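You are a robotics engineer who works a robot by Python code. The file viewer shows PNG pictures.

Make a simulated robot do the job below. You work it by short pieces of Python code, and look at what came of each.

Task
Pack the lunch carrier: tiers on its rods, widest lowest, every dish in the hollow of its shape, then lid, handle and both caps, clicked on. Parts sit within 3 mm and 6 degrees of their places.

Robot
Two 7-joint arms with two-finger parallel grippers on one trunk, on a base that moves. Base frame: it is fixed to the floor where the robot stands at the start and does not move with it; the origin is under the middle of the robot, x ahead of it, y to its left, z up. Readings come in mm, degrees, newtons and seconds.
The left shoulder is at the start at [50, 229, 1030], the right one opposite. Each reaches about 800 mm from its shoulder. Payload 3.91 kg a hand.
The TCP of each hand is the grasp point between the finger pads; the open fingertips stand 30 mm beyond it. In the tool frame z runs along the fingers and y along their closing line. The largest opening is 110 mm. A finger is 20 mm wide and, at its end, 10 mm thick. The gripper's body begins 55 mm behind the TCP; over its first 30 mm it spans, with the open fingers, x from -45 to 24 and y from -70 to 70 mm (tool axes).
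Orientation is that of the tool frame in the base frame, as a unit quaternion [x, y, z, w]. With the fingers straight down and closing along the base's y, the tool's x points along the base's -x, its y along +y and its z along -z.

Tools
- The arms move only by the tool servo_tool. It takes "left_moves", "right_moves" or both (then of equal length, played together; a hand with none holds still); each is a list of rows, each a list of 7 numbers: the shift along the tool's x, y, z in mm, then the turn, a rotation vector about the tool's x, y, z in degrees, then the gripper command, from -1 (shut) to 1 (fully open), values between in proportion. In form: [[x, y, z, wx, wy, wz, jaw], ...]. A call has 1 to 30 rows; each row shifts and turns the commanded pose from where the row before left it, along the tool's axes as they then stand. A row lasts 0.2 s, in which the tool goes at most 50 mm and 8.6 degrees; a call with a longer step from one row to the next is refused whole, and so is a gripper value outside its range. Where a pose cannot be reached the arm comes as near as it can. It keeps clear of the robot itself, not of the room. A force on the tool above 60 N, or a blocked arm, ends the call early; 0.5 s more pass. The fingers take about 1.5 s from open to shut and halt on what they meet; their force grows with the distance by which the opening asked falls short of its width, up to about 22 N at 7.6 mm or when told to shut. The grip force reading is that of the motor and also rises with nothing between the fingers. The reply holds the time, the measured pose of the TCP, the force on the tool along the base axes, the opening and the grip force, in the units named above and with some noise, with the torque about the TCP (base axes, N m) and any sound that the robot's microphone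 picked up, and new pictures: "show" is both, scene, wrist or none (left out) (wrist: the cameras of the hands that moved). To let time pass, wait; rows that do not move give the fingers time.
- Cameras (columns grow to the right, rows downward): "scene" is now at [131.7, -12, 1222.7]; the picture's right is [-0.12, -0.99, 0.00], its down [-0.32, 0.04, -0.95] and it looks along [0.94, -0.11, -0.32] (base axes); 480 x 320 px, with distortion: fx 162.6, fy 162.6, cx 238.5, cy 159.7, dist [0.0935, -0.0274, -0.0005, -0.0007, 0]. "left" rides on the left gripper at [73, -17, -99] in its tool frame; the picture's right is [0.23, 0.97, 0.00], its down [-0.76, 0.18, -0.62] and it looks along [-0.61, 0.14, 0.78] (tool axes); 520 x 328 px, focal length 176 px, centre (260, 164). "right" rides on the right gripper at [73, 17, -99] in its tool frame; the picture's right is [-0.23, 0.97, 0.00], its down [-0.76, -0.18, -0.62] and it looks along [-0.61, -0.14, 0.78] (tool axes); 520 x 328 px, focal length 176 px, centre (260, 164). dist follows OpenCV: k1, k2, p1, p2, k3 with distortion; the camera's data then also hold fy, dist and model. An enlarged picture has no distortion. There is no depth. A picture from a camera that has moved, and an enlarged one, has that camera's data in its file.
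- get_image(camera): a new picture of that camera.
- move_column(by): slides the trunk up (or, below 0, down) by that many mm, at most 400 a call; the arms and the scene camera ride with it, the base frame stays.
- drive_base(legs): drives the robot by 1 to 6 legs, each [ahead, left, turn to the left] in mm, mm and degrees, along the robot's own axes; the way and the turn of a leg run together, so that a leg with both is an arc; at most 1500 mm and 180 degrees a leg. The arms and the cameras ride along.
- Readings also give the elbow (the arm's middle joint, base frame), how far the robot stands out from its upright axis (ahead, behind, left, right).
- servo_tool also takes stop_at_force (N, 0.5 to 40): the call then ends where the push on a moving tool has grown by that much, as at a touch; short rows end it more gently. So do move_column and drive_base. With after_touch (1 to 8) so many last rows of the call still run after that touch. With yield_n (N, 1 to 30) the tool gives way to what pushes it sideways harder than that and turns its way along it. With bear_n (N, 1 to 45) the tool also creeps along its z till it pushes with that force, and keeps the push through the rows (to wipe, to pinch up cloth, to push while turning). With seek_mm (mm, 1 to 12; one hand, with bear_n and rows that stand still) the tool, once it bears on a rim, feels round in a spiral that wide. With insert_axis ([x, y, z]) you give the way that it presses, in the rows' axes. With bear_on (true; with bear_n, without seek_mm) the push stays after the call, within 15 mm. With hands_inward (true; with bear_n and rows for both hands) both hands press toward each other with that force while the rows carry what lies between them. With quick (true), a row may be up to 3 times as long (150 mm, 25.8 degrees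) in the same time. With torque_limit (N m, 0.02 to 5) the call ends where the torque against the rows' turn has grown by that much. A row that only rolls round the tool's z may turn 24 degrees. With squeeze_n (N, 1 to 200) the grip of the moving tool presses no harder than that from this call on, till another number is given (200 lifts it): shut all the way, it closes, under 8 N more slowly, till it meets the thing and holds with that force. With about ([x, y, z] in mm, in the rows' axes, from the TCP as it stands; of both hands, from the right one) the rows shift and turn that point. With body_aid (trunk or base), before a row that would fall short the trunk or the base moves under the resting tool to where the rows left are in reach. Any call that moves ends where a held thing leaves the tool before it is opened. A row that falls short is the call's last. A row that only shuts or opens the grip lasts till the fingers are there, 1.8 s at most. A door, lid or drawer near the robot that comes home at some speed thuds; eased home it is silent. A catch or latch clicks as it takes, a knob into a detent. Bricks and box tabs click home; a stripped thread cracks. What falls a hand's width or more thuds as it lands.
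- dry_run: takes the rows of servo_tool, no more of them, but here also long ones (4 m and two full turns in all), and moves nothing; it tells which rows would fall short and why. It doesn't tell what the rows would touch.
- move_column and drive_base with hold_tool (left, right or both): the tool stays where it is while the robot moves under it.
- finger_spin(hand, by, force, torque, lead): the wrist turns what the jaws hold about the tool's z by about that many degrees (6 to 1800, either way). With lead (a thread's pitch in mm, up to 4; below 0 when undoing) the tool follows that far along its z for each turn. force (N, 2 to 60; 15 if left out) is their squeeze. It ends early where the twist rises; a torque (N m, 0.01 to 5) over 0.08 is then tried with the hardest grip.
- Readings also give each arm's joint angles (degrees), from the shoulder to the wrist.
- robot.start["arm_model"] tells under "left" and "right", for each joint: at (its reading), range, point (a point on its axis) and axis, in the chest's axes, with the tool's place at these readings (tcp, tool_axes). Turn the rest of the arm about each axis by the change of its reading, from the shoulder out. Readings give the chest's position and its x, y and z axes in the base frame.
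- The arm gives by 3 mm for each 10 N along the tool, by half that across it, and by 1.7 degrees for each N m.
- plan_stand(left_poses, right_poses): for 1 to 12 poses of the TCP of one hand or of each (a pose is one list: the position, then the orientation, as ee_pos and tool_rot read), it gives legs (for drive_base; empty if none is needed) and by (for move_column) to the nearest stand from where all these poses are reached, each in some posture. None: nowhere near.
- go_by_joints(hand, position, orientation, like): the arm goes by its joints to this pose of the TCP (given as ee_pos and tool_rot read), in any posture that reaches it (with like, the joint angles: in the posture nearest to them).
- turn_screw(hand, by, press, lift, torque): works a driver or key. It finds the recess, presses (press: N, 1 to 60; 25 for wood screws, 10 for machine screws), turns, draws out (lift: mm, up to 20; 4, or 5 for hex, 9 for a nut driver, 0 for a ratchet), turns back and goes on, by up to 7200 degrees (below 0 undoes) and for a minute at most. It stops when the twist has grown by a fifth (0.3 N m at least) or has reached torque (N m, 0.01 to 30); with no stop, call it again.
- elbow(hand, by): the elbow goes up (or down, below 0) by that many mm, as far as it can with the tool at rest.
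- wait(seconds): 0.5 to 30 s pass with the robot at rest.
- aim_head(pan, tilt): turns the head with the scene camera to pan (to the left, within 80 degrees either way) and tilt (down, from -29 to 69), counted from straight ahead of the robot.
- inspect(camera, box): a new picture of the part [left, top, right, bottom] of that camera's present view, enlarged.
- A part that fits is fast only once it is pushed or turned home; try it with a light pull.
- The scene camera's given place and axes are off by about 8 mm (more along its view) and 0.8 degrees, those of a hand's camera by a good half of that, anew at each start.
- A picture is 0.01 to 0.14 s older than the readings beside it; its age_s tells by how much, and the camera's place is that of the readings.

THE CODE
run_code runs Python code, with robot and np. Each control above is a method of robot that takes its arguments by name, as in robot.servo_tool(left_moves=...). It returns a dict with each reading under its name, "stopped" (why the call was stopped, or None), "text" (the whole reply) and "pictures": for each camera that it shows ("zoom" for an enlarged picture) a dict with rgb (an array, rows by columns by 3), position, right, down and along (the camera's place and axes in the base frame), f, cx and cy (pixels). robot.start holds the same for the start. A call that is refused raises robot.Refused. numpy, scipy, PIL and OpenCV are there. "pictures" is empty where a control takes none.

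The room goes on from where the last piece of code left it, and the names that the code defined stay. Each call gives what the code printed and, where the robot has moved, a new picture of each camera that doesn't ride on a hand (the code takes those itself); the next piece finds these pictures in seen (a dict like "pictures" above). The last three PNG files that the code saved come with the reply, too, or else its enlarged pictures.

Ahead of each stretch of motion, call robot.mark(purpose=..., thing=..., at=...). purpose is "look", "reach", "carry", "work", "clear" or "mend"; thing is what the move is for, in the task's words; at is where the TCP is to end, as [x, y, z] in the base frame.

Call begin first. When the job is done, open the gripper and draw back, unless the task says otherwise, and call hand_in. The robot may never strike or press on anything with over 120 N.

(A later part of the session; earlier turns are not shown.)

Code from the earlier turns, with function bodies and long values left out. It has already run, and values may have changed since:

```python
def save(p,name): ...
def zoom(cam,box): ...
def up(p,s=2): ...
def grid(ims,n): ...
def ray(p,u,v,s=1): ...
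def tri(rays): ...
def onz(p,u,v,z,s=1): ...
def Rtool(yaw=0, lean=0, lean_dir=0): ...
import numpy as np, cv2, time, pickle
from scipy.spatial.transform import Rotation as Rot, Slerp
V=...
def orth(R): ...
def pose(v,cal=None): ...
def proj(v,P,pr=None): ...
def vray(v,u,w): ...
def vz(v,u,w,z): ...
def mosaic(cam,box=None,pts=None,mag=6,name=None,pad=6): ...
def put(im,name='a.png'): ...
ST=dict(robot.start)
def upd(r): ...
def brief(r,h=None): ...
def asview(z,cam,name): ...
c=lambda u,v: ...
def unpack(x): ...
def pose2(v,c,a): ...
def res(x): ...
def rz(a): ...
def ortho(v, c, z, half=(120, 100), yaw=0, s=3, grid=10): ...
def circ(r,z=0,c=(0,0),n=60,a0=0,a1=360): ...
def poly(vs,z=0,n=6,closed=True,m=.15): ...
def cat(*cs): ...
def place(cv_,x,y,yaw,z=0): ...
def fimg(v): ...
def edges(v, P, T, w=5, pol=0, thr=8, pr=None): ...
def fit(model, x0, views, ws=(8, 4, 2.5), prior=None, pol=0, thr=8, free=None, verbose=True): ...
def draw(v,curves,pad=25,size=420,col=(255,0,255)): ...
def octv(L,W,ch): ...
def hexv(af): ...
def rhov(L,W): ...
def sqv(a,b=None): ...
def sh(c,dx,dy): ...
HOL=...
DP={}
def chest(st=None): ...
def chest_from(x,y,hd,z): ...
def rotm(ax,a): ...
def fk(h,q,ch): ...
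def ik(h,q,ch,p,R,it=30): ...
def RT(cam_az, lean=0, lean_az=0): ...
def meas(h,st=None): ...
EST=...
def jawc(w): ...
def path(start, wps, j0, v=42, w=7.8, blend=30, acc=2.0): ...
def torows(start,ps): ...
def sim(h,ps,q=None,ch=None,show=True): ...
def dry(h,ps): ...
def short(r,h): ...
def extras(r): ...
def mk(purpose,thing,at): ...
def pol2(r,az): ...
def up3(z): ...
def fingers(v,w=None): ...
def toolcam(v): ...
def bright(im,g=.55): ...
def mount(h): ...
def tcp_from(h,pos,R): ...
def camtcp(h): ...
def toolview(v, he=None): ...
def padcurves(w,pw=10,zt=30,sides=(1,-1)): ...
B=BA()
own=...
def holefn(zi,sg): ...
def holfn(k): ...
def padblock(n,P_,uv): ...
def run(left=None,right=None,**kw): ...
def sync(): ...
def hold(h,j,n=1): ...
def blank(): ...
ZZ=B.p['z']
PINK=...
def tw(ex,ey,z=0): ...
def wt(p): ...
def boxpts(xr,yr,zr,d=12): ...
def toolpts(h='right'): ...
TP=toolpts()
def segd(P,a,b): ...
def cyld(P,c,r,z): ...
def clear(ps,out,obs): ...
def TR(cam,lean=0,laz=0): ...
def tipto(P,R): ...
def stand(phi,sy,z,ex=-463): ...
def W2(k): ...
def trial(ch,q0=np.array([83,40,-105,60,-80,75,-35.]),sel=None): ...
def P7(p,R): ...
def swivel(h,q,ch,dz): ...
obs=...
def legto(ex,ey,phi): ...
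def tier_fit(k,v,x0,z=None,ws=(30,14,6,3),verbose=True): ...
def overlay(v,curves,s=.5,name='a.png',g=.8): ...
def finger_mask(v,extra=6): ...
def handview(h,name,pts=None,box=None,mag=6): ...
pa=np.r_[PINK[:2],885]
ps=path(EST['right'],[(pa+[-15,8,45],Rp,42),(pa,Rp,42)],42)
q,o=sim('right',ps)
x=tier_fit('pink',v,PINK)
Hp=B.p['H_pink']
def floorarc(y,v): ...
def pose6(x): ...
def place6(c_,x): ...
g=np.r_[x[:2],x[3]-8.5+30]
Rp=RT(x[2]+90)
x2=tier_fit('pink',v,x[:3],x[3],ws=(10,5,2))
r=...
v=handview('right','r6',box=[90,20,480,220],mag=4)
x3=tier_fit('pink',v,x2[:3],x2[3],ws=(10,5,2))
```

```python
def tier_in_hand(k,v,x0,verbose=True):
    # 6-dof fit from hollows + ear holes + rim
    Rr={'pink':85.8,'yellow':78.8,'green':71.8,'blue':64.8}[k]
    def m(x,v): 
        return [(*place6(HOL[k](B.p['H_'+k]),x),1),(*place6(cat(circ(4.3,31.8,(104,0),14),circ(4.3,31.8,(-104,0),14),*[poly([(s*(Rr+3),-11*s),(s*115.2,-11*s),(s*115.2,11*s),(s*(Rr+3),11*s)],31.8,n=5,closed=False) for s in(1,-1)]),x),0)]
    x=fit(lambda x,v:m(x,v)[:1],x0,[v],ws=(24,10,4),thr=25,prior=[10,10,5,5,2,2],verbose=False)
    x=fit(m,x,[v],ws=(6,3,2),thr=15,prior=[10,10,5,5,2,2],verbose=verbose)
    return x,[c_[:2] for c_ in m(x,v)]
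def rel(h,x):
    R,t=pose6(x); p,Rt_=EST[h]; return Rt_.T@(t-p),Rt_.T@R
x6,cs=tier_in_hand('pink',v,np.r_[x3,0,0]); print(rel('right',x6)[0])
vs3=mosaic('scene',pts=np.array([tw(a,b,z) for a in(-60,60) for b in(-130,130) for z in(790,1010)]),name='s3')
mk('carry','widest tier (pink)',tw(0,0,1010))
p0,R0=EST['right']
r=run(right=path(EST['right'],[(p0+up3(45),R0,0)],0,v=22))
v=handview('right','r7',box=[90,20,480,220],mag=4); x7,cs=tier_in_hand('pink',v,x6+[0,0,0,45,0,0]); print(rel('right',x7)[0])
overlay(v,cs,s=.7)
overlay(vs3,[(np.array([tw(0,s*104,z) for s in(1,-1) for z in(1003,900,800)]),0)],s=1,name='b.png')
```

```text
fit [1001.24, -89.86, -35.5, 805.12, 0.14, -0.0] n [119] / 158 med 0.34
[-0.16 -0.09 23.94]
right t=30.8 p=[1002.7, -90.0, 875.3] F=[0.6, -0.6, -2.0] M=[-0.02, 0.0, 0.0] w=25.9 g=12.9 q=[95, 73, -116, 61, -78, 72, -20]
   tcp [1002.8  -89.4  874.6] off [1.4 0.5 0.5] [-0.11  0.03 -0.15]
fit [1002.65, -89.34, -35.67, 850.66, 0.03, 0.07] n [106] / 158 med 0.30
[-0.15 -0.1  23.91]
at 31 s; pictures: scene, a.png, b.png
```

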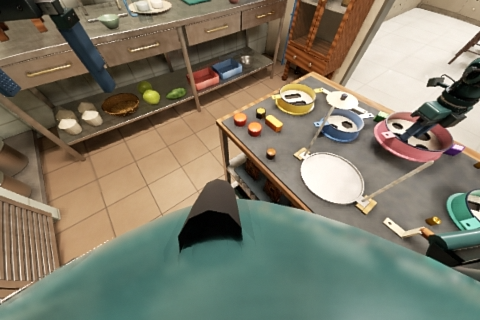

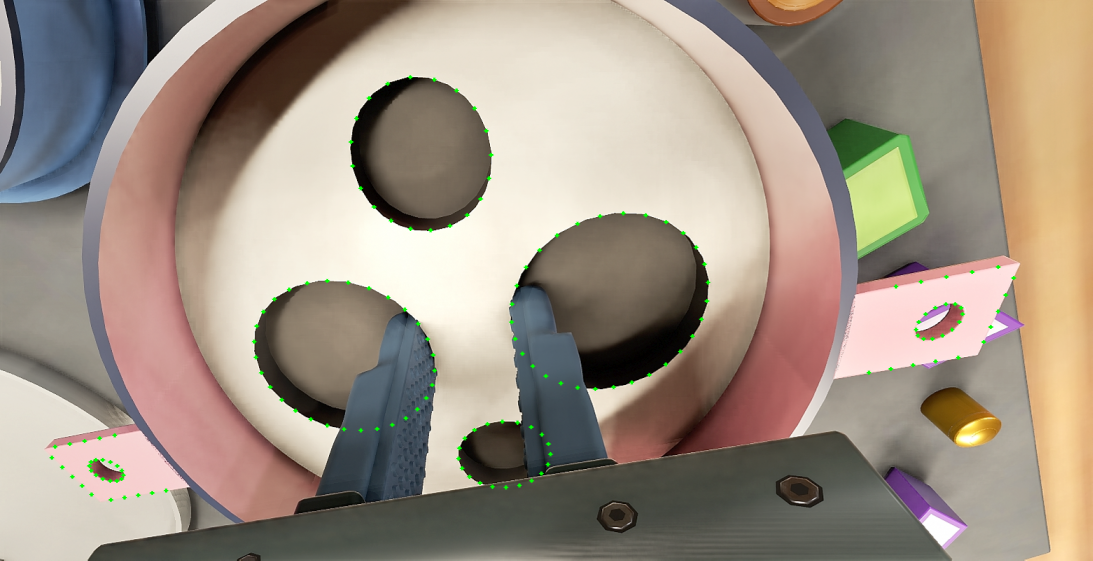

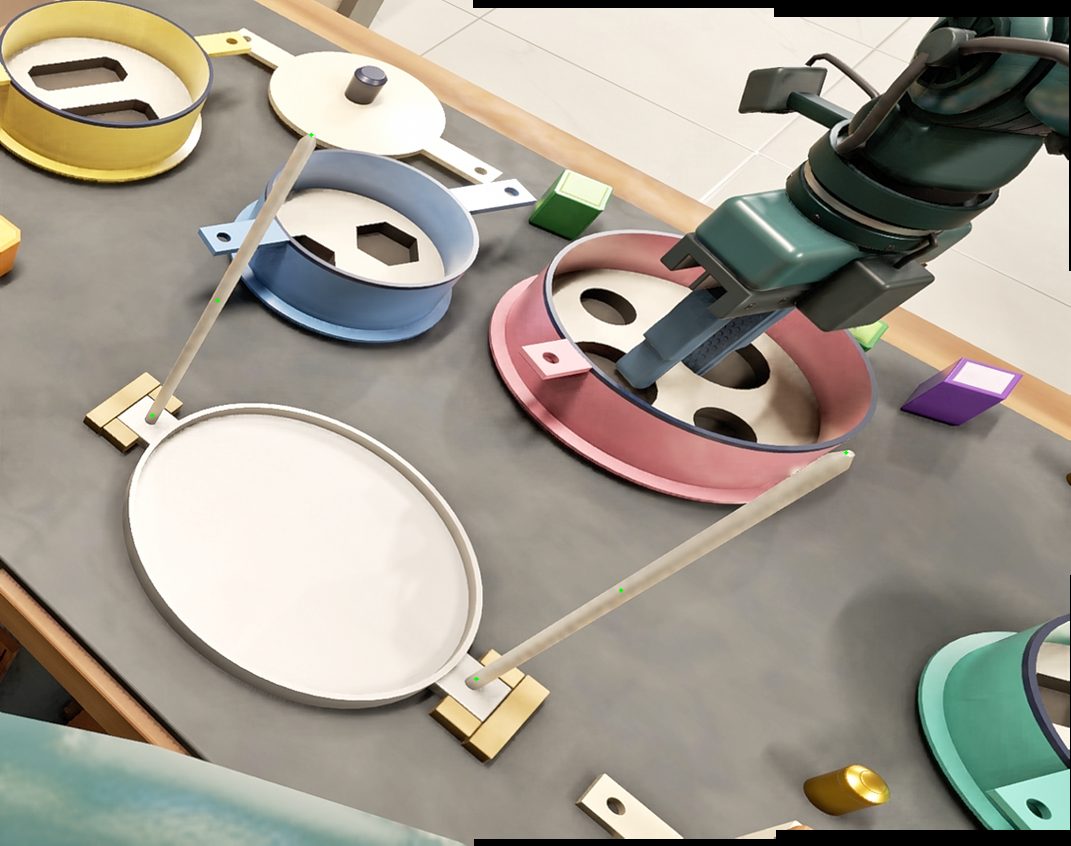

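```python
def rodfn(n,sides=(1,-1),z0=810,z1=990):
    cp=pose(V[n])[0]
    def f(T,hf,rr):
        cs=[]
        for s in sides:
            c_=np.r_[T[:2],0]+pol2(s*hf[0],T[2]); d=(c_-cp)*[1,1,0]; d/=np.linalg.norm(d); e=np.array([-d[1],d[0],0])
            for t in(1,-1): cs.append(poly([c_+t*rr[0]*e+up3(z0),c_+t*rr[0]*e+up3(z1)],closed=False,n=14,m=0))
        return cat(*cs)
    return f
B.add('rr',[3.5]); B.add('base',[93,800]); B.add('T_pink2',PINK)
for n in['s1','r1','l1','s3','s0']: B.edge(n,['T_car','half','rr'],rodfn(n),thr=10,name='rod')
for k,vv in[('blue',['s3']),('yellow',['s3'])]:
    for n in vv: B.edge(n,['T_'+k,'H_'+k,'z'],holfn(k),pol=1,thr=25)
for k,uv in dict(bh1=(223,236),bh2=(511,191),yh2=(232,41),lh2=(480,171),hh1=(616,807),gh1=(1037,809),rL=(311,137),rR=(849,457)).items():
    B.point('s3',[own[k[0]][0],'z','half'],holefn(own[k[0]][1],-1 if k[-1] in'1L' else 1),np.array(uv),sig=1.2)
for n in['s2','r4','r5']: B.edge(n,['T_pink2','H_pink','z'],holfn('pink'),pol=1,thr=25,sig=1.5)
for k in['yellow','blue','green']: B.edge('s2',['T_'+k,'H_'+k,'z'],holfn(k),pol=1,thr=25)
for w_ in(9,5,3): B.refresh(w_); B.solve(3,cs=max(1,w_/4))
B.show(['c_','z','half','T_car','rr','v_','pad']); B.resid(['s3','l1','r1','s1','s0']); B.commit(); ZZ=B.p['z']
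C=np.r_[B.p['T_car'][:2],0]; AX=B.p['T_car'][2]+90; rodL,rodR=tw(0,104),tw(0,-104)
p_,R_=tcp_from('right',V['r6']['pos'],V['r6']['R'])
overlay(vs3,[(TP[::2]@R_.T+p_,0),rodfn('s3')(B.p['T_car'],B.p['half'],B.p['rr'])],s=1)
```

```text
c_scene [-4.59, 2.44, 14.67, -0.22, 0.06, -0.52] +- [0.88, 0.91, 1.08, 0.05, 0.05, 0.06]
c_left [-3.1, 4.32, 3.72, -0.43, 0.24, 0.36] +- [0.22, 0.33, 0.7, 0.06, 0.06, 0.06]
c_right [2.52, 0.88, -3.39, -0.23, -0.42, -0.06] +- [0.19, 0.31, 0.75, 0.05, 0.06, 0.06]
z [786.03, 837.4, 805.62, 792.39, 797.54, 1003.04] +- [1.17, 0.89, 0.91, 0.95, 1.32, 0.85]
half [104.11] +- [0.16]
T_car [737.25, 20.81, -100.07] +- [0.51, 0.51, 0.08]
v_s1 [0.17, -0.03, -0.49, -0.02, -0.02, 0.01] +- [0.64, 0.64, 0.65, 0.03, 0.04, 0.03]
v_s0 [-0.28, 0.07, -0.27, -0.0, -0.0, -0.02] +- [0.75, 0.72, 0.79, 0.04, 0.05, 0.04]
v_r1 [-0.06, -0.43, 0.15, -0.01, 0.02, -0.0] +- [0.59, 0.54, 0.63, 0.04, 0.04, 0.04]
v_l1 [-1.6, 0.29, -0.33, 0.01, -0.0, -0.01] +- [0.64, 0.66, 0.71, 0.04, 0.04, 0.04]
v_r0 [1.01, 0.13, -0.22, -0.0, -0.01, -0.0] +- [0.83, 0.77, 0.77, 0.04, 0.04, 0.04]
v_z0 [-0.7, 0.4, 0.27, 0.03, -0.0, -0.03] +- [0.83, 0.78, 0.82, 0.05, 0.05, 0.04]
v_r2 [0.98, -0.24, 1.21, -0.01, -0.01, 0.01] +- [0.6, 0.59, 0.58, 0.04, 0.04, 0.04]
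pad [9.26, 0.89, 29.97] +- [0.11, 0.22, 0.39]
rr [3.53] +- [0.03]
v_s3 [0.31, 0.15, -0.07, -0.01, 0.03, 0.04] +- [0.79, 0.81, 0.7, 0.04, 0.05, 0.04]
v_s2 [0.28, -0.1, -0.18, -0.01, -0.0, 0.02] +- [0.71, 0.79, 0.71, 0.04, 0.05, 0.04]
v_r4 [-0.13, -0.01, -0.6, -0.0, 0.0, -0.0] +- [0.73, 0.6, 0.57, 0.04, 0.04, 0.04]
v_r5 [0.03, -0.22, 0.54, -0.0, -0.0, 0.0] +- [0.73, 0.6, 0.6, 0.04, 0.04, 0.04]
{'s1:T_pink': (83, 0.16), 'r1:T_pink': (97, 0.13), 's1:T_yellow': (68, 0.08), 'r1:T_yellow': (76, 0.23), 'l1:T_yellow': (77, 0.33), 's1:T_green': (73, 0.08), 'r1:T_green': (88, 0.11), 'l1:T_green': (69, 0.22), 's1:T_blue': (44, 0.09), 'l1:T_blue': (47, 0.2), 's1:rod': (55, 0.13), 'r1:rod': (54, 0.14), 'l1:rod': (50, 0.15), 's3:rod': (56, 0.17), 's0:rod': (47, 0.14), 's3:T_blue': (45, 0.08), 's3:T_yellow': (68, 0.05)}
at 31 s; pictures: a.png
```

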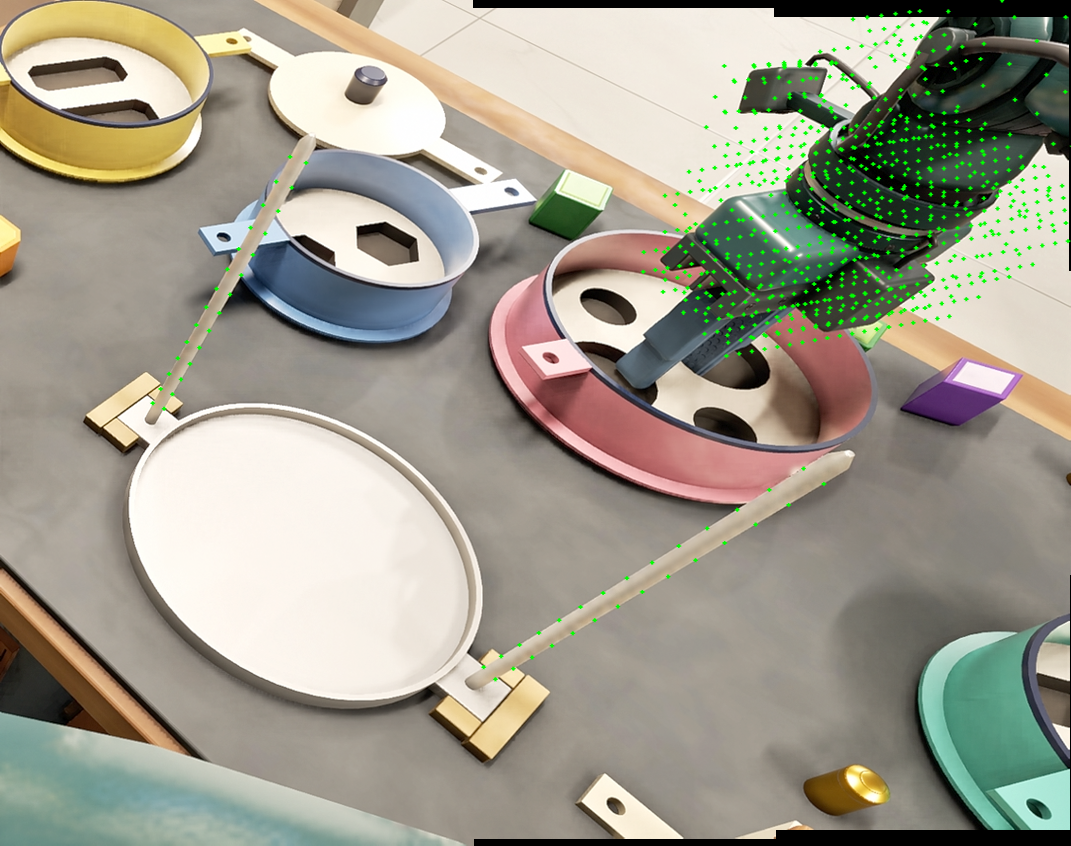

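```python
TRAD={'pink':85.8,'yellow':78.8,'green':71.8,'blue':64.8}
def tiercloud(k):
    Rr=TRAD[k]; fl=max(Rr+7,0) if k!='pink' else 92
    cs=[circ(Rr,z,n=60)[0] for z in(-20,-5,10,31)]+[circ(fl,-15,n=60)[0]]+[circ(r_,-20,n=40)[0] for r_ in(20,40,60,75) if r_<Rr]
    return np.vstack(cs+[boxpts((s*Rr,s*115)[::s],(-11,11),(27,32),6) for s in(1,-1)])
def tool_for(relp,Robj,pobj):
    t,Rr=relp; R=Robj@Rr.T; return np.array(pobj,float)-R@t,R
def objclear(ps,relp,cloud,obs):
    t,Rr=relp; out=[]
    for p,R,j in ps:
        P_=(cloud@Rr.T+t)@R.T+p; out.append(min(cyld(P_,np.array(c_),r_,z).min() for c_,r_,z in obs.values()))
    return np.round(out).astype(int).tolist()
RODS={'rodL':(rodL,3.5,1003),'rodR':(rodR,3.5,1003)}
relp=rel('right',x7); YC=B.p['T_car'][2]
pt,Rt=tool_for(relp,rz(YC),C+up3(980.2)); print(pt)
p0,R0=EST['right']
Rm_=Slerp([0,1],Rot.from_matrix([R0,Rt]))(.6).as_matrix()
ps=path(EST['right'],[(tw(185,-30,1030),Rm_,0),(tw(45,0,1052),Rt,0),(pt+up3(22),Rt,0),(pt,Rt,0)],0,v=36)
q,o=sim('right',ps); print(clear(ps,o,RODS),objclear(ps,relp,tiercloud('pink'),RODS)); ok=dry('right',ps)
ps2=path((pt,Rt),[(pt-up3(170),Rt,0)],0); q2,o2=sim('right',ps2,q); print(clear(ps2,o2,RODS))
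```

```text
[ 737.24   20.64 1004.11]
 sim right 13 rows err 0.0 margin 14 [ 116.   81. -109.  126.  -83.   93.  104.] elbow [ 736. -280. 1174.]
tool/rodR 64@12, tool/rodL 64@12, fore/rodR 129@12 [182, 168, 151, 135, 119, 101, 77, 52, 32, 19, 10, 10, 4]
 dry: every row is in reach
 sim right 6 rows err 0.0 margin 17 [  97.   76. -124.  121. -104.   66.  107.] elbow [ 751. -252. 1150.]
fore/rodR 9@5, tool/rodR 26@4, tool/rodL 27@3
at 31 s; pictures: scene
```

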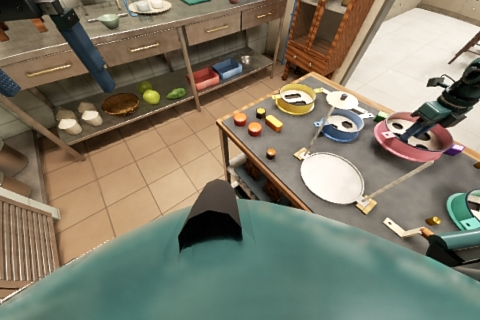

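```python
ps=path(EST['right'],[(tw(185,-30,1035),Rm_,0),(tw(12,0,1062),Rt,0),(pt+up3(22),Rt,0),(pt,Rt,0)],0,v=36)
for dz in(35,50):
    q=swivel('right',ST['right_joint angles'],chest(),dz); q,o=sim('right',ps,q); q2,o2=sim('right',ps2,q); print(clear(ps2,o2,RODS))
r=upd(robot.elbow(hand='right',by=40)); short(r,'right'); print(r['right_elbow']); sync()
ps=path(EST['right'],[(tw(185,-30,1035),Rm_,0),(tw(12,0,1062),Rt,0),(pt+up3(22),Rt,0),(pt+up3(2),Rt,0)],0,v=36)
q,o=sim('right',ps); print(objclear(ps,relp,tiercloud('pink'),RODS))
if dry('right',ps):
    r=run(right=ps); print(r['right_elbow'])
    v=handview('right','r8',box=[90,0,480,220],mag=4); R_,t_=EST['right'][1]@relp[1],EST['right'][0]+EST['right'][1]@relp[0]
    x8,cs=tier_in_hand('pink',v,np.r_[t_[:2],YC,t_[2],0,0]); print(rel('right',x8)[0],x8[:3]-B.p['T_car'])
    overlay(v,cs,s=.7)
    vs=mosaic('scene',pts=np.array([tw(a,b,z) for a in(-30,30) for b in(-120,120) for z in(930,1030)]),name='s4'); put(vs['img'],'b.png')
```

```text
sim right 14 rows err 0.1 margin 1 [ 148.   76. -145.  126.  -79.   85.  103.] elbow [ 730. -280. 1214.]
 sim right 6 rows err 0.0 margin 0 [ 116.   70. -147.  121. -100.   58.  109.] elbow [ 756. -232. 1186.]
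fore/rodR 19@5, tool/rodR 26@4, tool/rodL 27@3
 sim right 14 rows err 0.1 margin 0 [ 149.   76. -145.  126.  -79.   85.  103.] elbow [ 729. -279. 1216.]
 sim right 6 rows err 0.0 margin 1 [ 116.   70. -146.  121. -100.   58.  109.] elbow [ 756. -233. 1185.]
fore/rodR 19@5, tool/rodR 26@4, tool/rodL 27@3
right t=31.9 p=[1003.0, -89.6, 875.0] F=[0.4, 0.6, -2.1] M=[0.01, 0.02, -0.04] w=25.8 g=13.0 q=[112, 69, -143, 61, -66, 66, -22]
[758.6, -223.0, 1177.7]
 sim right 14 rows err 0.1 margin 1 [ 149.   76. -144.  126.  -78.   86.  103.] elbow [ 730. -280. 1214.]
[183, 169, 153, 138, 123, 107, 85, 59, 37, 22, 20, 10, 10, 6]
 dry: every row is in reach
right t=35.0 p=[736.6, 19.9, 1006.7] F=[0.1, -0.6, -2.2] M=[-0.01, 0.0, 0.0] w=25.8 g=13.3 q=[126, 80, -118, 126, -81, 93, 104]
   tcp [ 735.6   19.6 1006.9] off [-1.6 -1.1  0.7] [-0.06 -0.21  0.3 ]
[734.7, -279.1, 1179.9]
fit [735.71, 19.69, -99.71, 982.9, 0.0, -0.16] n [111] / 158 med 0.26
[-0.13 -0.07 23.95] [-1.54 -1.12  0.36]
at 35 s; pictures: scene, a.png, b.png
```

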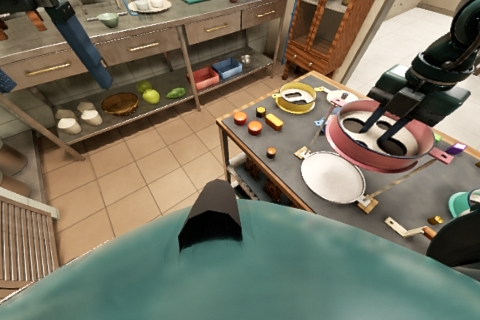

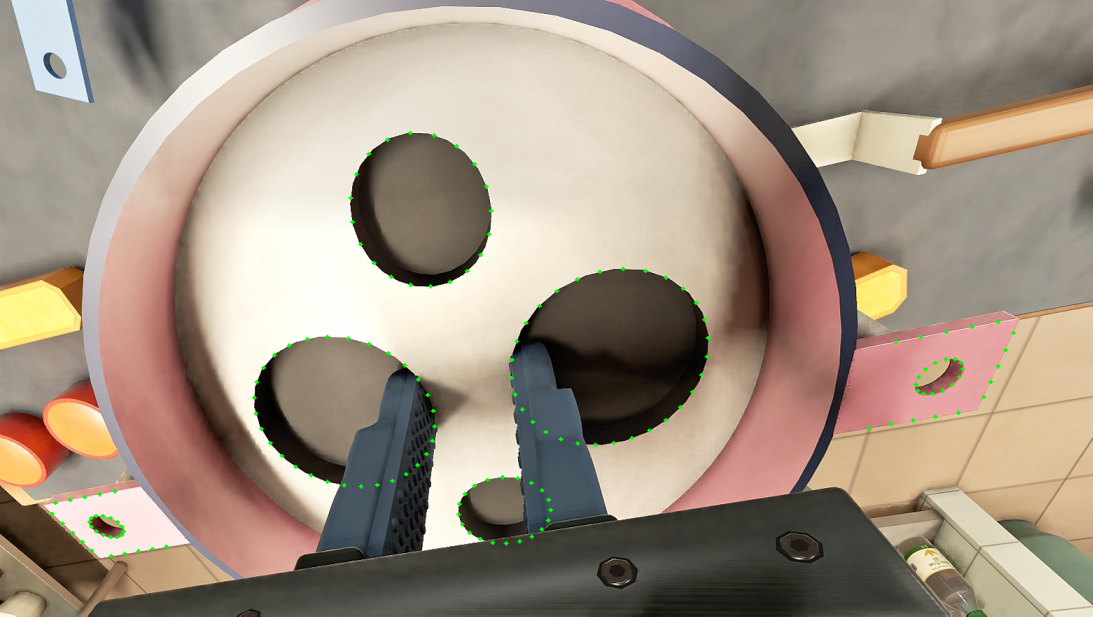

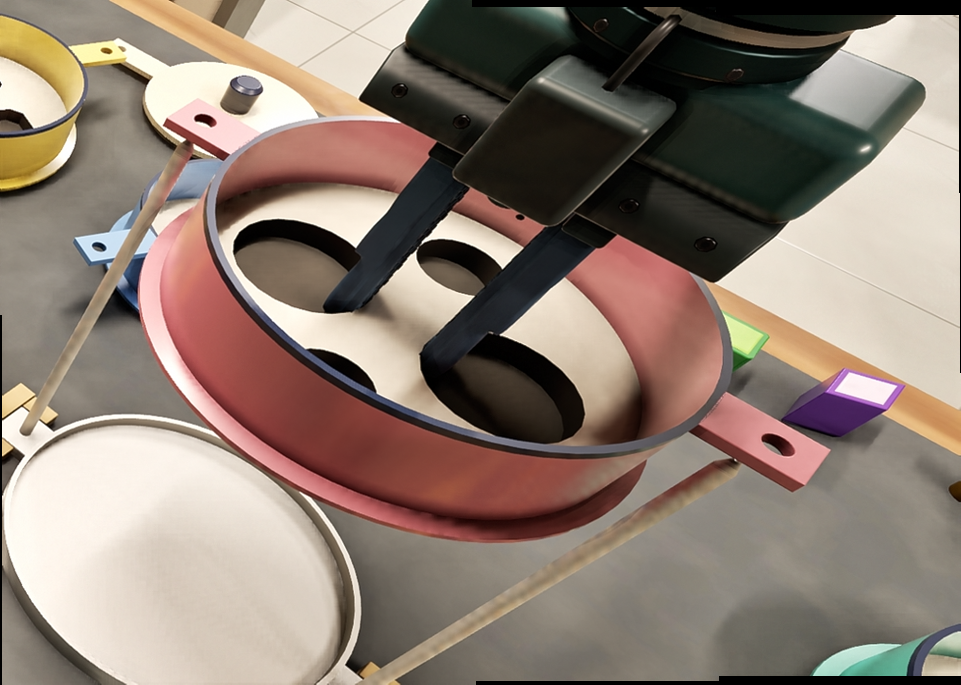

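```python
def earcurves(Rr,z=31.8,out=True):
    cs=[circ(4.3,z,(104.1,0),16),circ(4.3,z,(-104.1,0),16)]
    if out: cs+=[poly([(s*(Rr+3),-11*s),(s*115.2,-11*s),(s*115.2,11*s),(s*(Rr+3),11*s)],z,n=5,closed=False) for s in(1,-1)]
    return cat(*cs)
def sub(keys_free=()):
    # small adjustment with the map and calibration held
    b=BA()
    for k in B.p:
        if k[:2]!='v_': b.add(k,B.p[k],sig=np.full(len(B.p[k]),1e-3))
    return b
def align_tier(k,hv,sv,x0,marks={},z0=810,extra=None):
    b=sub(); b.add('X',x0,sig=[10,10,5,10,1,1])
    for n in(hv,sv):
        if n is None: continue
        V[n].pop('adj',None)
        b.edge(n,['X'],lambda X:place6(HOL[k](B.p['H_'+k]),X),pol=1,thr=25,name='hol')
        b.edge(n,['X'],lambda X:place6(earcurves(TRAD[k],out=False),X),thr=15,name='ear')
    if sv: b.edge(sv,['T_car','half','rr'],rodfn(sv,z0=z0),thr=10,name='rod')
    for (n,kk),uv in marks.items(): b.point(n,[own[kk[0]][0],'z','half'],holefn(own[kk[0]][1],-1 if kk[-1] in'1L' else 1),np.array(uv),sig=1.5)
    if extra: extra(b)
    for w_ in(8,4,2.5): b.refresh(w_); b.solve(3,cs=max(1,w_/4))
    b.show(['X','v_']); b.resid(); d=b.p['X'][:3]-B.p['T_car']; print('offset to rods',d)
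    for n in(hv,sv):
        if n: V[n]['adj']=b.p['v_'+n].copy()
    return b.p['X'],b.p['v_'+hv]
X,adjh=align_tier('pink','r8','s4',x8,{('r8','bh1'):(55/.7,65/.7),('s4','bh1'):(99,246),('s4','yh2'):(108,52)})
put(np.hstack([draw(V['s4'],place6(cat(circ(4.3,31.8,(s*104.1,0),16),(np.array([[s*104.1,0,z] for z in np.arange(-10,25,3.)]),np.zeros((12,3)))),X),size=450) for s in(1,-1)]))
```

```text
X [735.71, 19.03, -99.71, 982.94, -0.04, -0.15] +- [0.29, 0.12, 0.05, 0.51, 0.05, 0.09]
v_r8 [0.03, -0.66, 0.01, -0.01, 0.01, 0.0] +- [0.32, 0.16, 0.51, 0.04, 0.04, 0.04]
v_s4 [-0.09, 0.03, -0.51, 0.02, -0.01, 0.03] +- [0.38, 0.47, 0.6, 0.04, 0.05, 0.05]
{'r8:hol': (61, 0.18), 'r8:ear': (27, 0.32), 's4:hol': (73, 0.18), 's4:ear': (30, 0.19), 's4:rod': (48, 0.09)}
offset to rods [-1.55 -1.78  0.36]
at 35 s; pictures: a.png
```

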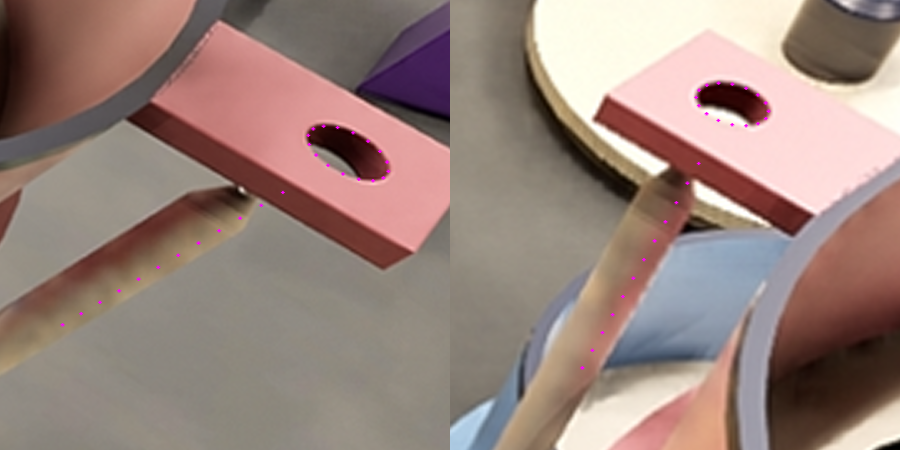

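```python
def corrected(h,X,target,yaw):
    # tool pose that brings the object from fitted pose X (world) to target/yaw, level; relative to the present estimate
    Ro,to=pose6(X); p,R=EST[h]; dR=rz(yaw)@Ro.T; return p+(np.array(target)-to)+(dR-np.eye(3))@(p-to),dR@R
pt,Rt=corrected('right',X,C+up3(X[3]-2),YC)
ps=[(pt,Rt,0)]+[(pt-up3(z),Rt,0) for z in(3,7,11,16,21,26)]
r=run(right=ps,stop_at_force=4)
v=handview('right','r9',box=[90,110,480,215],mag=6); put(cv2.resize(v['img'],None,fx=.6,fy=.6,interpolation=cv2.INTER_AREA))
vs=mosaic('scene',pts=np.array([tw(a,b,z) for a in(-10,10) for b in(-120,120) for z in(930,1010)]),name='s5'); put(vs['img'],'b.png')
```

```text
right t=36.7 p=[738.8, 20.5, 978.1] F=[0.8, 0.4, -2.8] M=[-0.05, -0.03, 0.02] w=25.8 g=13.1 q=[122, 80, -120, 126, -85, 88, 104]
   tcp [739.1  20.1 977.4] off [ 1.9 -1.3 -1.5] [-0.08 -0.03 -0.18]
at 37 s; pictures: scene, a.png, b.png
```

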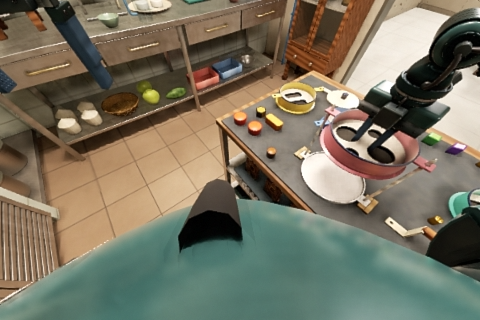

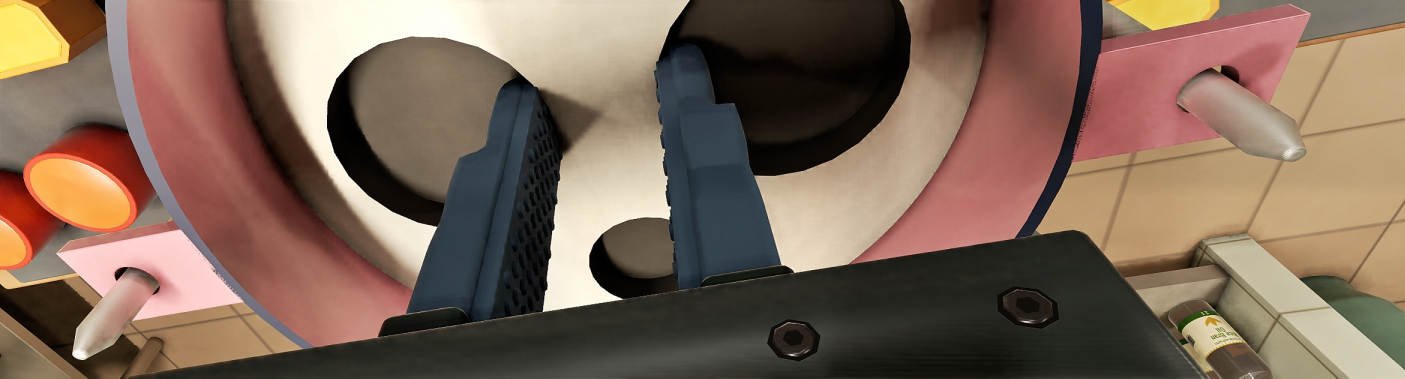

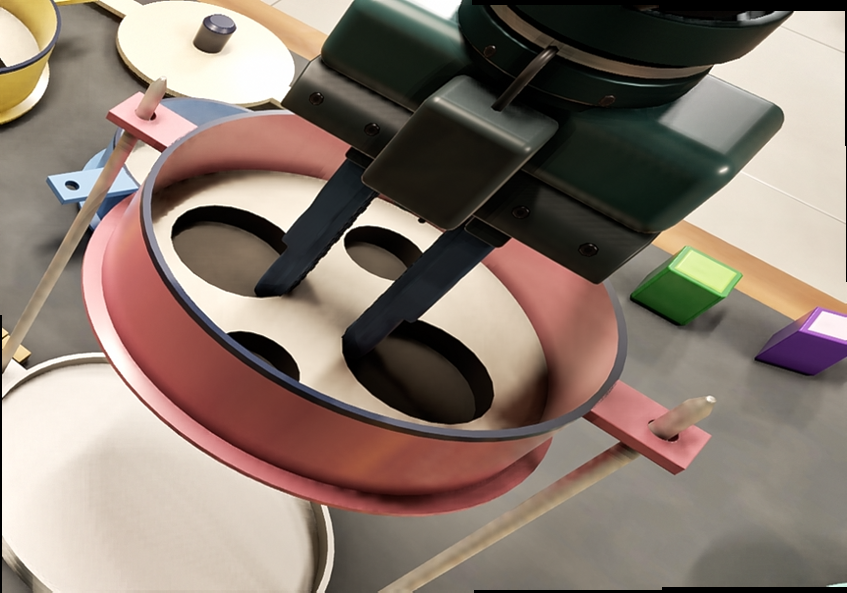

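```python
def thread_fit(k,hv,x0,ztop=994):
    b=sub(); b.add('X',x0,sig=[10,10,5,10,1,1]); V[hv].pop('adj',None)
    b.edge(hv,['X'],lambda X:place6(HOL[k](B.p['H_'+k]),X),pol=1,thr=25,name='hol')
    b.edge(hv,['X'],lambda X:place6(earcurves(TRAD[k]),X),thr=15,name='ear')
    for w_ in(12,5,2.5): b.refresh(w_); b.solve(3,cs=max(1,w_/4))
    ze=b.p['X'][3]+31.8
    b.edge(hv,['T_car','half','rr'],rodfn(hv,z0=ze+2,z1=ztop),thr=6,name='rod')
    for w_ in(14,7,3): b.refresh(w_); b.solve(3,cs=max(1,w_/4))
    b.show(['X','v_']); b.resid(); print('offset to rods',b.p['X'][:3]-B.p['T_car']); V[hv]['adj']=b.p['v_'+hv].copy()
    X=b.p['X']; put(np.hstack([draw(V[hv],[place6(circ(4.3,31.8,(s*104.1,0),16),X),rodfn(hv,(s,),ze+2,ztop)(B.p['T_car'],B.p['half'],B.p['rr'])],size=400) for s in(1,-1)]))
    return X
def held(h,relp):
    p,R=EST[h]; t=p+R@relp[0]; Ro=R@relp[1]; yw=np.degrees(np.arctan2(Ro[1,0],Ro[0,0])); rv=np.degrees(Rot.from_matrix(Ro@rz(-yw)).as_rotvec())
    return np.r_[t[:2],yw,t[2],rv[:2]]
X=thread_fit('pink','r9',held('right',relp))
```

```text
X [737.83, 20.0, -100.25, 953.44, -0.04, -0.01] +- [0.07, 0.12, 0.06, 1.19, 0.07, 0.09]
v_r9 [-1.23, -0.13, 0.0, -0.0, 0.0, 0.01] +- [0.08, 0.15, 1.19, 0.04, 0.04, 0.04]
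{'r9:hol': (32, 0.21), 'r9:ear': (45, 0.36), 'r9:rod': (56, 0.31)}
offset to rods [ 0.58 -0.81 -0.18]
at 37 s; pictures: a.png
```

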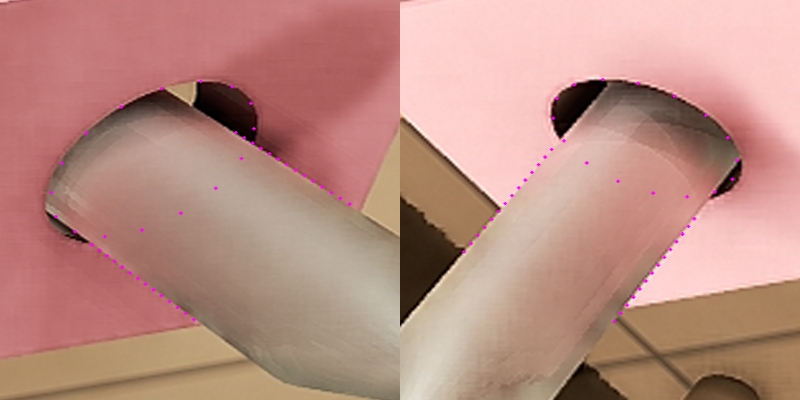

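```python
pt,Rt=corrected('right',X,C+up3(X[3]),YC)
zs=np.r_[4,np.linspace(12,X[3]-838,9)]
r=run(right=[(pt-up3(z),Rt,0) for z in zs],stop_at_force=6); print(r['right_elbow'])
v=handview('right','r10',box=[90,110,480,215],mag=6); X=thread_fit('pink','r10',held('right',relp),ztop=held('right',relp)[3]+60)
vs=mosaic('scene',box=[290,60,480,260],mag=4,name='s6'); put(bright(vs['img'],.7),'b.png')
```

```text
right t=41.9 p=[735.5, 19.7, 862.4] F=[0.2, 0.5, -2.3] M=[-0.02, 0.03, 0.0] w=25.8 g=13.0 q=[106, 77, -126, 124, -100, 70, 106]
   tcp [736.4  19.6 862. ] off [-2.1 -1.3  0. ] [ 0.31  0.24 -0.13]
[744.8, -263.7, 1156.6]
X [735.99, 19.83, -100.18, 837.98, 0.3, 0.27] +- [0.07, 0.12, 0.06, 1.19, 0.07, 0.09]
v_r10 [-0.25, -0.01, 0.0, -0.0, 0.0, 0.02] +- [0.08, 0.15, 1.19, 0.04, 0.04, 0.04]
{'r10:hol': (32, 0.18), 'r10:ear': (47, 0.67), 'r10:rod': (50, 0.28)}
offset to rods [-1.26 -0.97 -0.11]
at 42 s; pictures: scene, a.png, b.png
```

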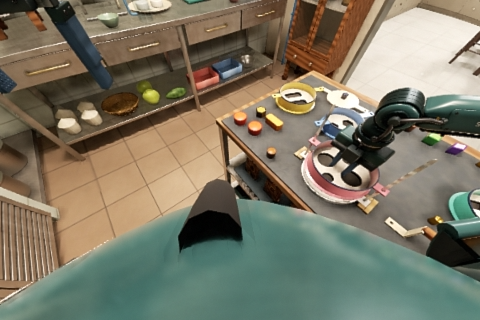

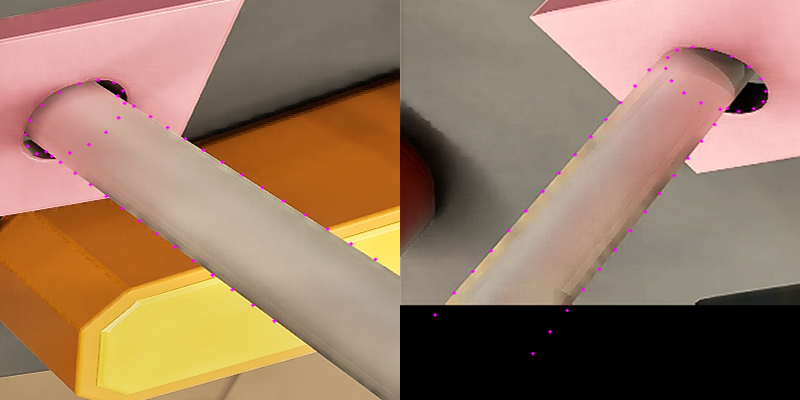

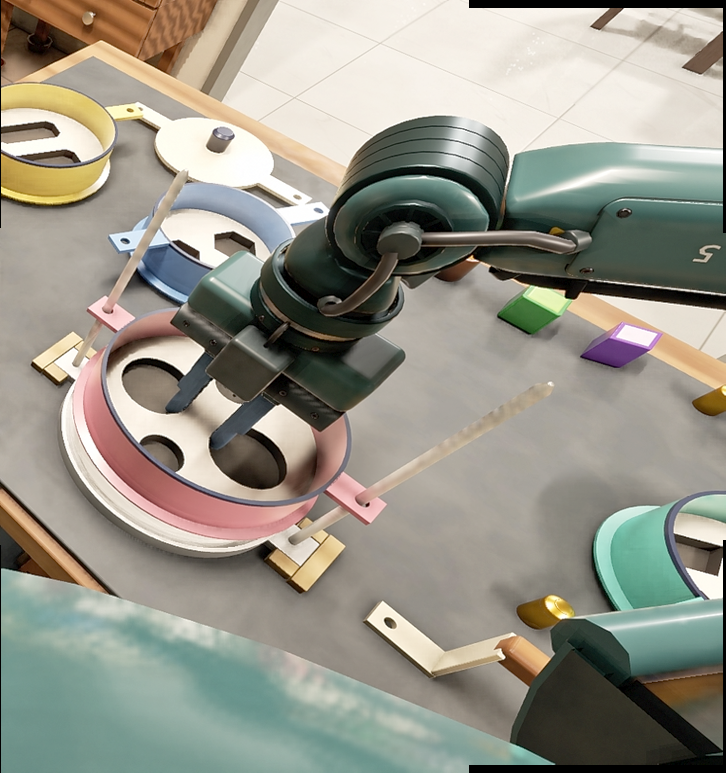

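```python
pt,Rt=corrected('right',X,C+up3(X[3]),YC)
zs=[3,8,13,18,21,24,26,28,30,32,34]
r=run(right=[(pt-up3(z),Rt,0) for z in zs],stop_at_force=5)
print(held('right',relp))
v=handview('right','r11',box=[90,0,480,215],mag=4); x11,cs=tier_in_hand('pink',v,held('right',relp)); print(rel('right',x11)[0]); overlay(v,cs,s=.6)
vs=mosaic('scene',pts=np.array([tw(a,b,z) for a in(-90,60) for b in(-120,120) for z in(790,850)]),name='s7'); put(vs['img'],'b.png')
```

```text
STOPPED: stopped in row 9 (right hand): the force on the tool changed by as much as was asked; the commanded pose now lies on the row's line, as far along as the tool got
 extra: {'stopped in row 9 (right hand)': "the force on the tool changed by as much as was asked; the commanded pose now lies on the row's line, as far along as the tool got"}
right t=44.1 p=[738.0, 21.7, 836.9] F=[0.2, -0.1, -1.4] M=[-0.06, 0.0, 0.0] w=25.8 g=13.4 q=[99, 75, -125, 121, -103, 67, 107]
   tcp [737.5  21.5 836.4] off [-0.1  0.8  8.4] [-0.29 -0.04 -0.  ]
[ 737.56   21.49 -100.15  812.47   -0.33   -0.15]
fit [737.55, 21.41, -100.1, 812.57, 0.63, -0.03] n [107] / 158 med 0.23
[-0.15 -0.02 23.82]
at 44 s; pictures: scene, a.png, b.png
```

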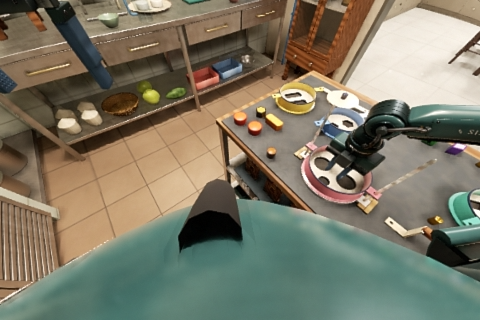

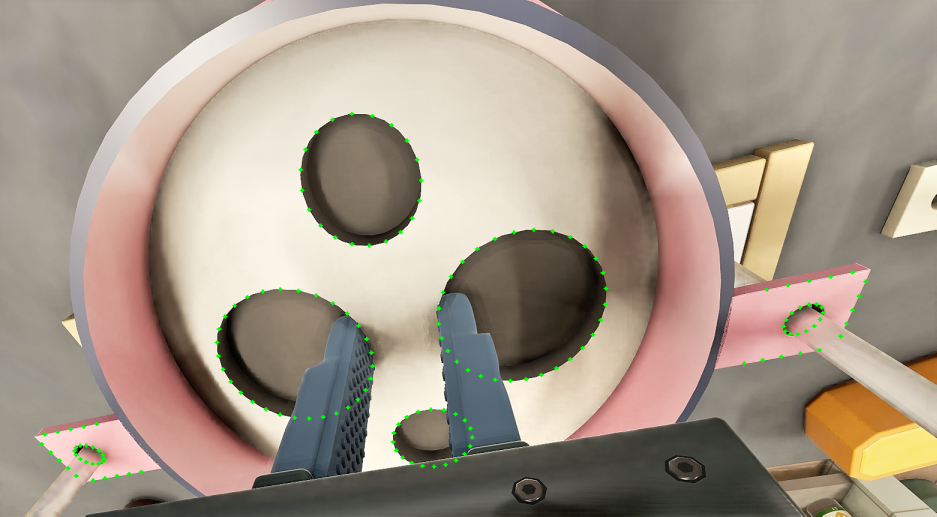

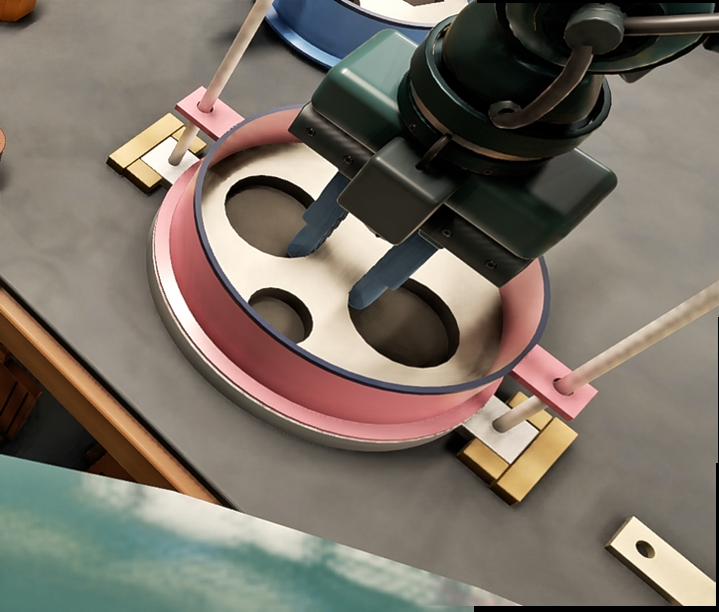

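```python
xb=fit(lambda x,v:circ(x[2],x[3],x[:2],90),[*C[:2],93,799],[V['s1'],V['r1'],V['l1'],V['s3']],ws=(5,3,2),pol=-1,thr=25)
T=B.p['T_green']
xf=fit(lambda x,v:circ(x[0],x[1],T[:2],90),[79,793],[V['s1'],V['r1'],V['l1']],ws=(5,3,2),pol=-1,thr=25)
T=B.p['T_pink']
xf=fit(lambda x,v:circ(x[0],x[1],T[:2],90),[93,793],[V['s1'],V['r1'],V['r2']],ws=(5,3,2),pol=-1,thr=25)
im=V['s7']['img']; put(np.hstack([cv2.resize(im[330:470,200:480],None,fx=3.5,fy=3.5,interpolation=cv2.INTER_CUBIC),cv2.resize(im[170:310,120:260],None,fx=3.5,fy=3.5,interpolation=cv2.INTER_CUBIC)]))
im=V['s0']['img']; put(bright(cv2.resize(im[200:310,850:1130],None,fx=4,fy=4,interpolation=cv2.INTER_CUBIC),.6),'b.png')
```

```text
fit [737.27, 20.76, 93.11, 799.54] n [84, 85, 64, 86] / 90 med 0.15
fit [79.09, 795.5] n [69, 63, 56] / 90 med 0.17
fit [92.82, 794.51] n [61, 64, 35] / 90 med 0.41
at 44 s; pictures: a.png, b.png
```

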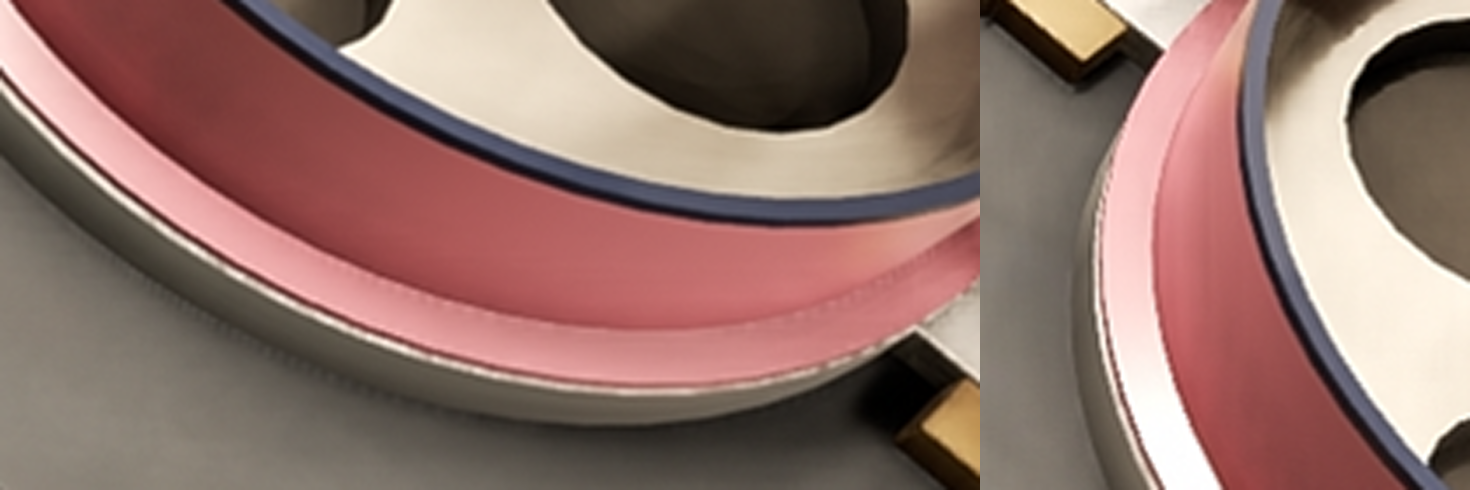

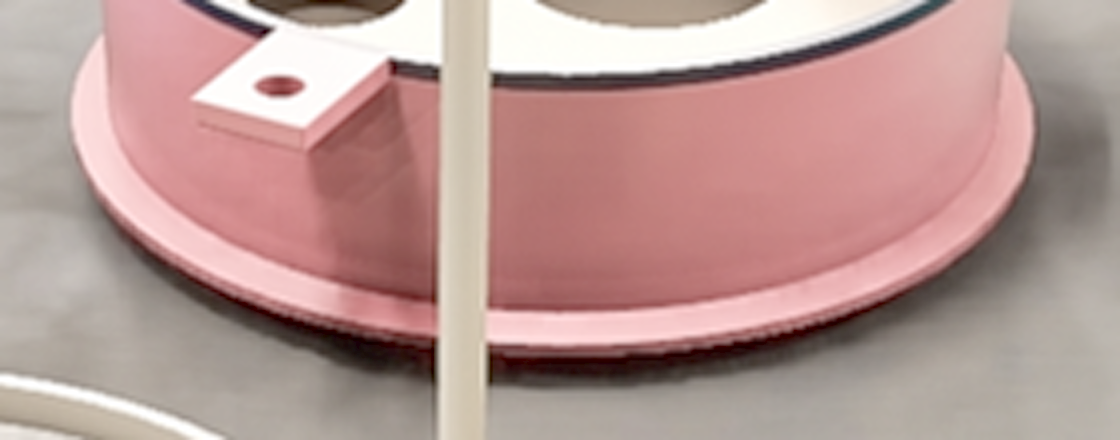

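```python
ZM=B.p['z'][0]; ZD=ZM+32
def grasp_pose(c_,top,cam,lean,laz,depth=16):
    R=RT(cam,lean,laz); tip=np.r_[c_[:2],top-depth]+pol2(depth*np.tan(np.radians(lean))/2,laz); return tip-30*R[:,2],R
az=AX+10
g,Rg=grasp_pose(DP['brown2'],ZD,az,22,az); pre=g-42*Rg[:,2]
p0,R0=EST['right']
ps=path(EST['right'],[(p0+up3(65),R0,44),(tw(130,-12,925),TR(3,6,3),47),(pre+[-35,0,30],Rg,47),(pre,Rg,47)],42)
q,o=sim('right',ps); OB=dict(RODS,stack=(C,86,845)); print(clear(ps,o,OB)); ok=dry('right',ps+[(g,Rg,47)])
if ok:
    mk('clear','pink tier',p0); r=run(right=hold('right',42))
    mk('reach','small round dish',g)
    ps=path(EST['right'],[(p0+up3(65),R0,44),(tw(130,-12,925),TR(3,6,3),47),(pre+[-35,0,30],Rg,47),(pre,Rg,47)],42)
    r=run(right=ps)
    v=handview('right','r12',pts=np.vstack([circ(25,z,DP['brown2'][:2])[0] for z in(ZM,ZD)])); overlay(v,[circ(15.5,ZD,DP['brown2'][:2],30)],s=1)
```

```text
sim right 13 rows err 0.0 margin 20 [  93.   67. -121.   50.  -84.   51.   35.] elbow [ 766. -210. 1142.]
fore/rodR 19@0, tool/rodR 24@3, tool/rodL 26@0
 dry: every row is in reach
 extra: {'left_mean force': [-0.21, -0.27, 0.1], 'right_mean force': [0.17, -0.56, -0.36]}
right t=44.8 p=[737.7, 24.5, 836.8] F=[-0.3, 0.3, -0.4] M=[0.02, 0.0, 0.02] w=41.7 g=0.0 q=[99, 75, -125, 121, -102, 67, 108]
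   tcp [738.2  23.2 835.4] off [ 0.7  1.8 -1. ] [ 0.08  0.06 -0.02]
right t=47.8 p=[1096.3, -91.4, 870.4] F=[-0.8, -0.3, 0.4] M=[0.0, -0.03, -0.03] w=46.7 g=0.0 q=[91, 67, -118, 49, -84, 52, 35]
   tcp [1097.5  -91.4  868.6] off [ 1.3  0.1 -0.2] [-0.11  0.13 -0.14]
at 48 s; pictures: scene, a.png
```

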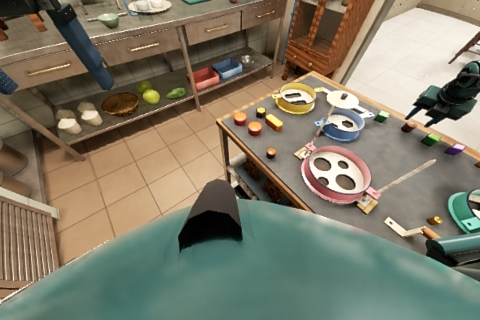

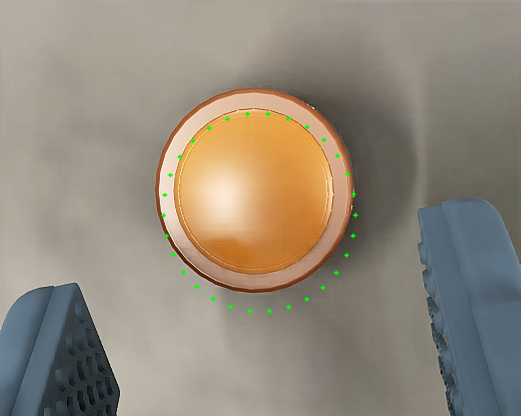

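```python
vs=mosaic('scene',pts=np.array([tw(a,b,z) for a in(-90,430) for b in(-200,130) for z in(790,850)]),name='s8')
b=sub(); b.add('Xp',[*C[:2],YC,812.6,0,0],sig=[3,3,2,3,1,1]); b.edge('s8',['Xp'],lambda X:place6(HOL['pink'](B.p['H_pink']),X),pol=1,thr=25,name='hol'); b.edge('s8',['Xp'],lambda X:place6(earcurves(85.8),X),name='ear')
b.edge('s8',['T_car','half','rr'],rodfn('s8',z0=850),thr=10,name='rod'); b.edge('s8',['T_blue','H_blue','z'],holfn('blue'),pol=1,thr=25)
for w_ in(6,3): b.refresh(w_); b.solve(3)
b.show(['Xp','v_']); V['s8']['adj']=b.p['v_s8']; XT={'pink':b.p['Xp'].copy()}
x=fit(lambda x,v:circ(x[3],x[2],x[:2],40),[*vz(V['r12'],255,191,ZD)[:2],ZD,15.5],[V['r12']],ws=(6,3),prior=[5,5,.01,2],pol=1,thr=15)
xi=fit(lambda x,v:circ(x[3],x[2],x[:2],40),[*x[:2],ZD,12.4],[V['r12']],ws=(6,3),prior=[5,5,.01,2],thr=15)
ims=[]
for n in['s8','s1','r1']:
    ims.append(draw(V[n],[circ(15.5,z,x[:2],30) for z in(ZD,ZM)],size=400))
ims.append(draw(V['r12'],[circ(x[3],ZD,x[:2],40),circ(xi[3],ZD,xi[:2],40)],size=400))
put(bright(np.hstack(ims),.7))
```

```text
Xp [737.84, 21.34, -100.12, 811.55, 0.01, 0.09] +- [0.48, 0.16, 0.16, 0.56, 0.18, 0.17]
v_s8 [0.1, 0.17, -0.37, 0.01, 0.01, 0.01] +- [0.38, 0.37, 0.64, 0.05, 0.05, 0.04]
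fit [1123.44, -91.47, 818.03, 15.84] n [24] / 40 med 0.08
fit [1123.44, -91.5, 818.03, 12.91] n [40] / 40 med 0.10
at 48 s; pictures: a.png
```

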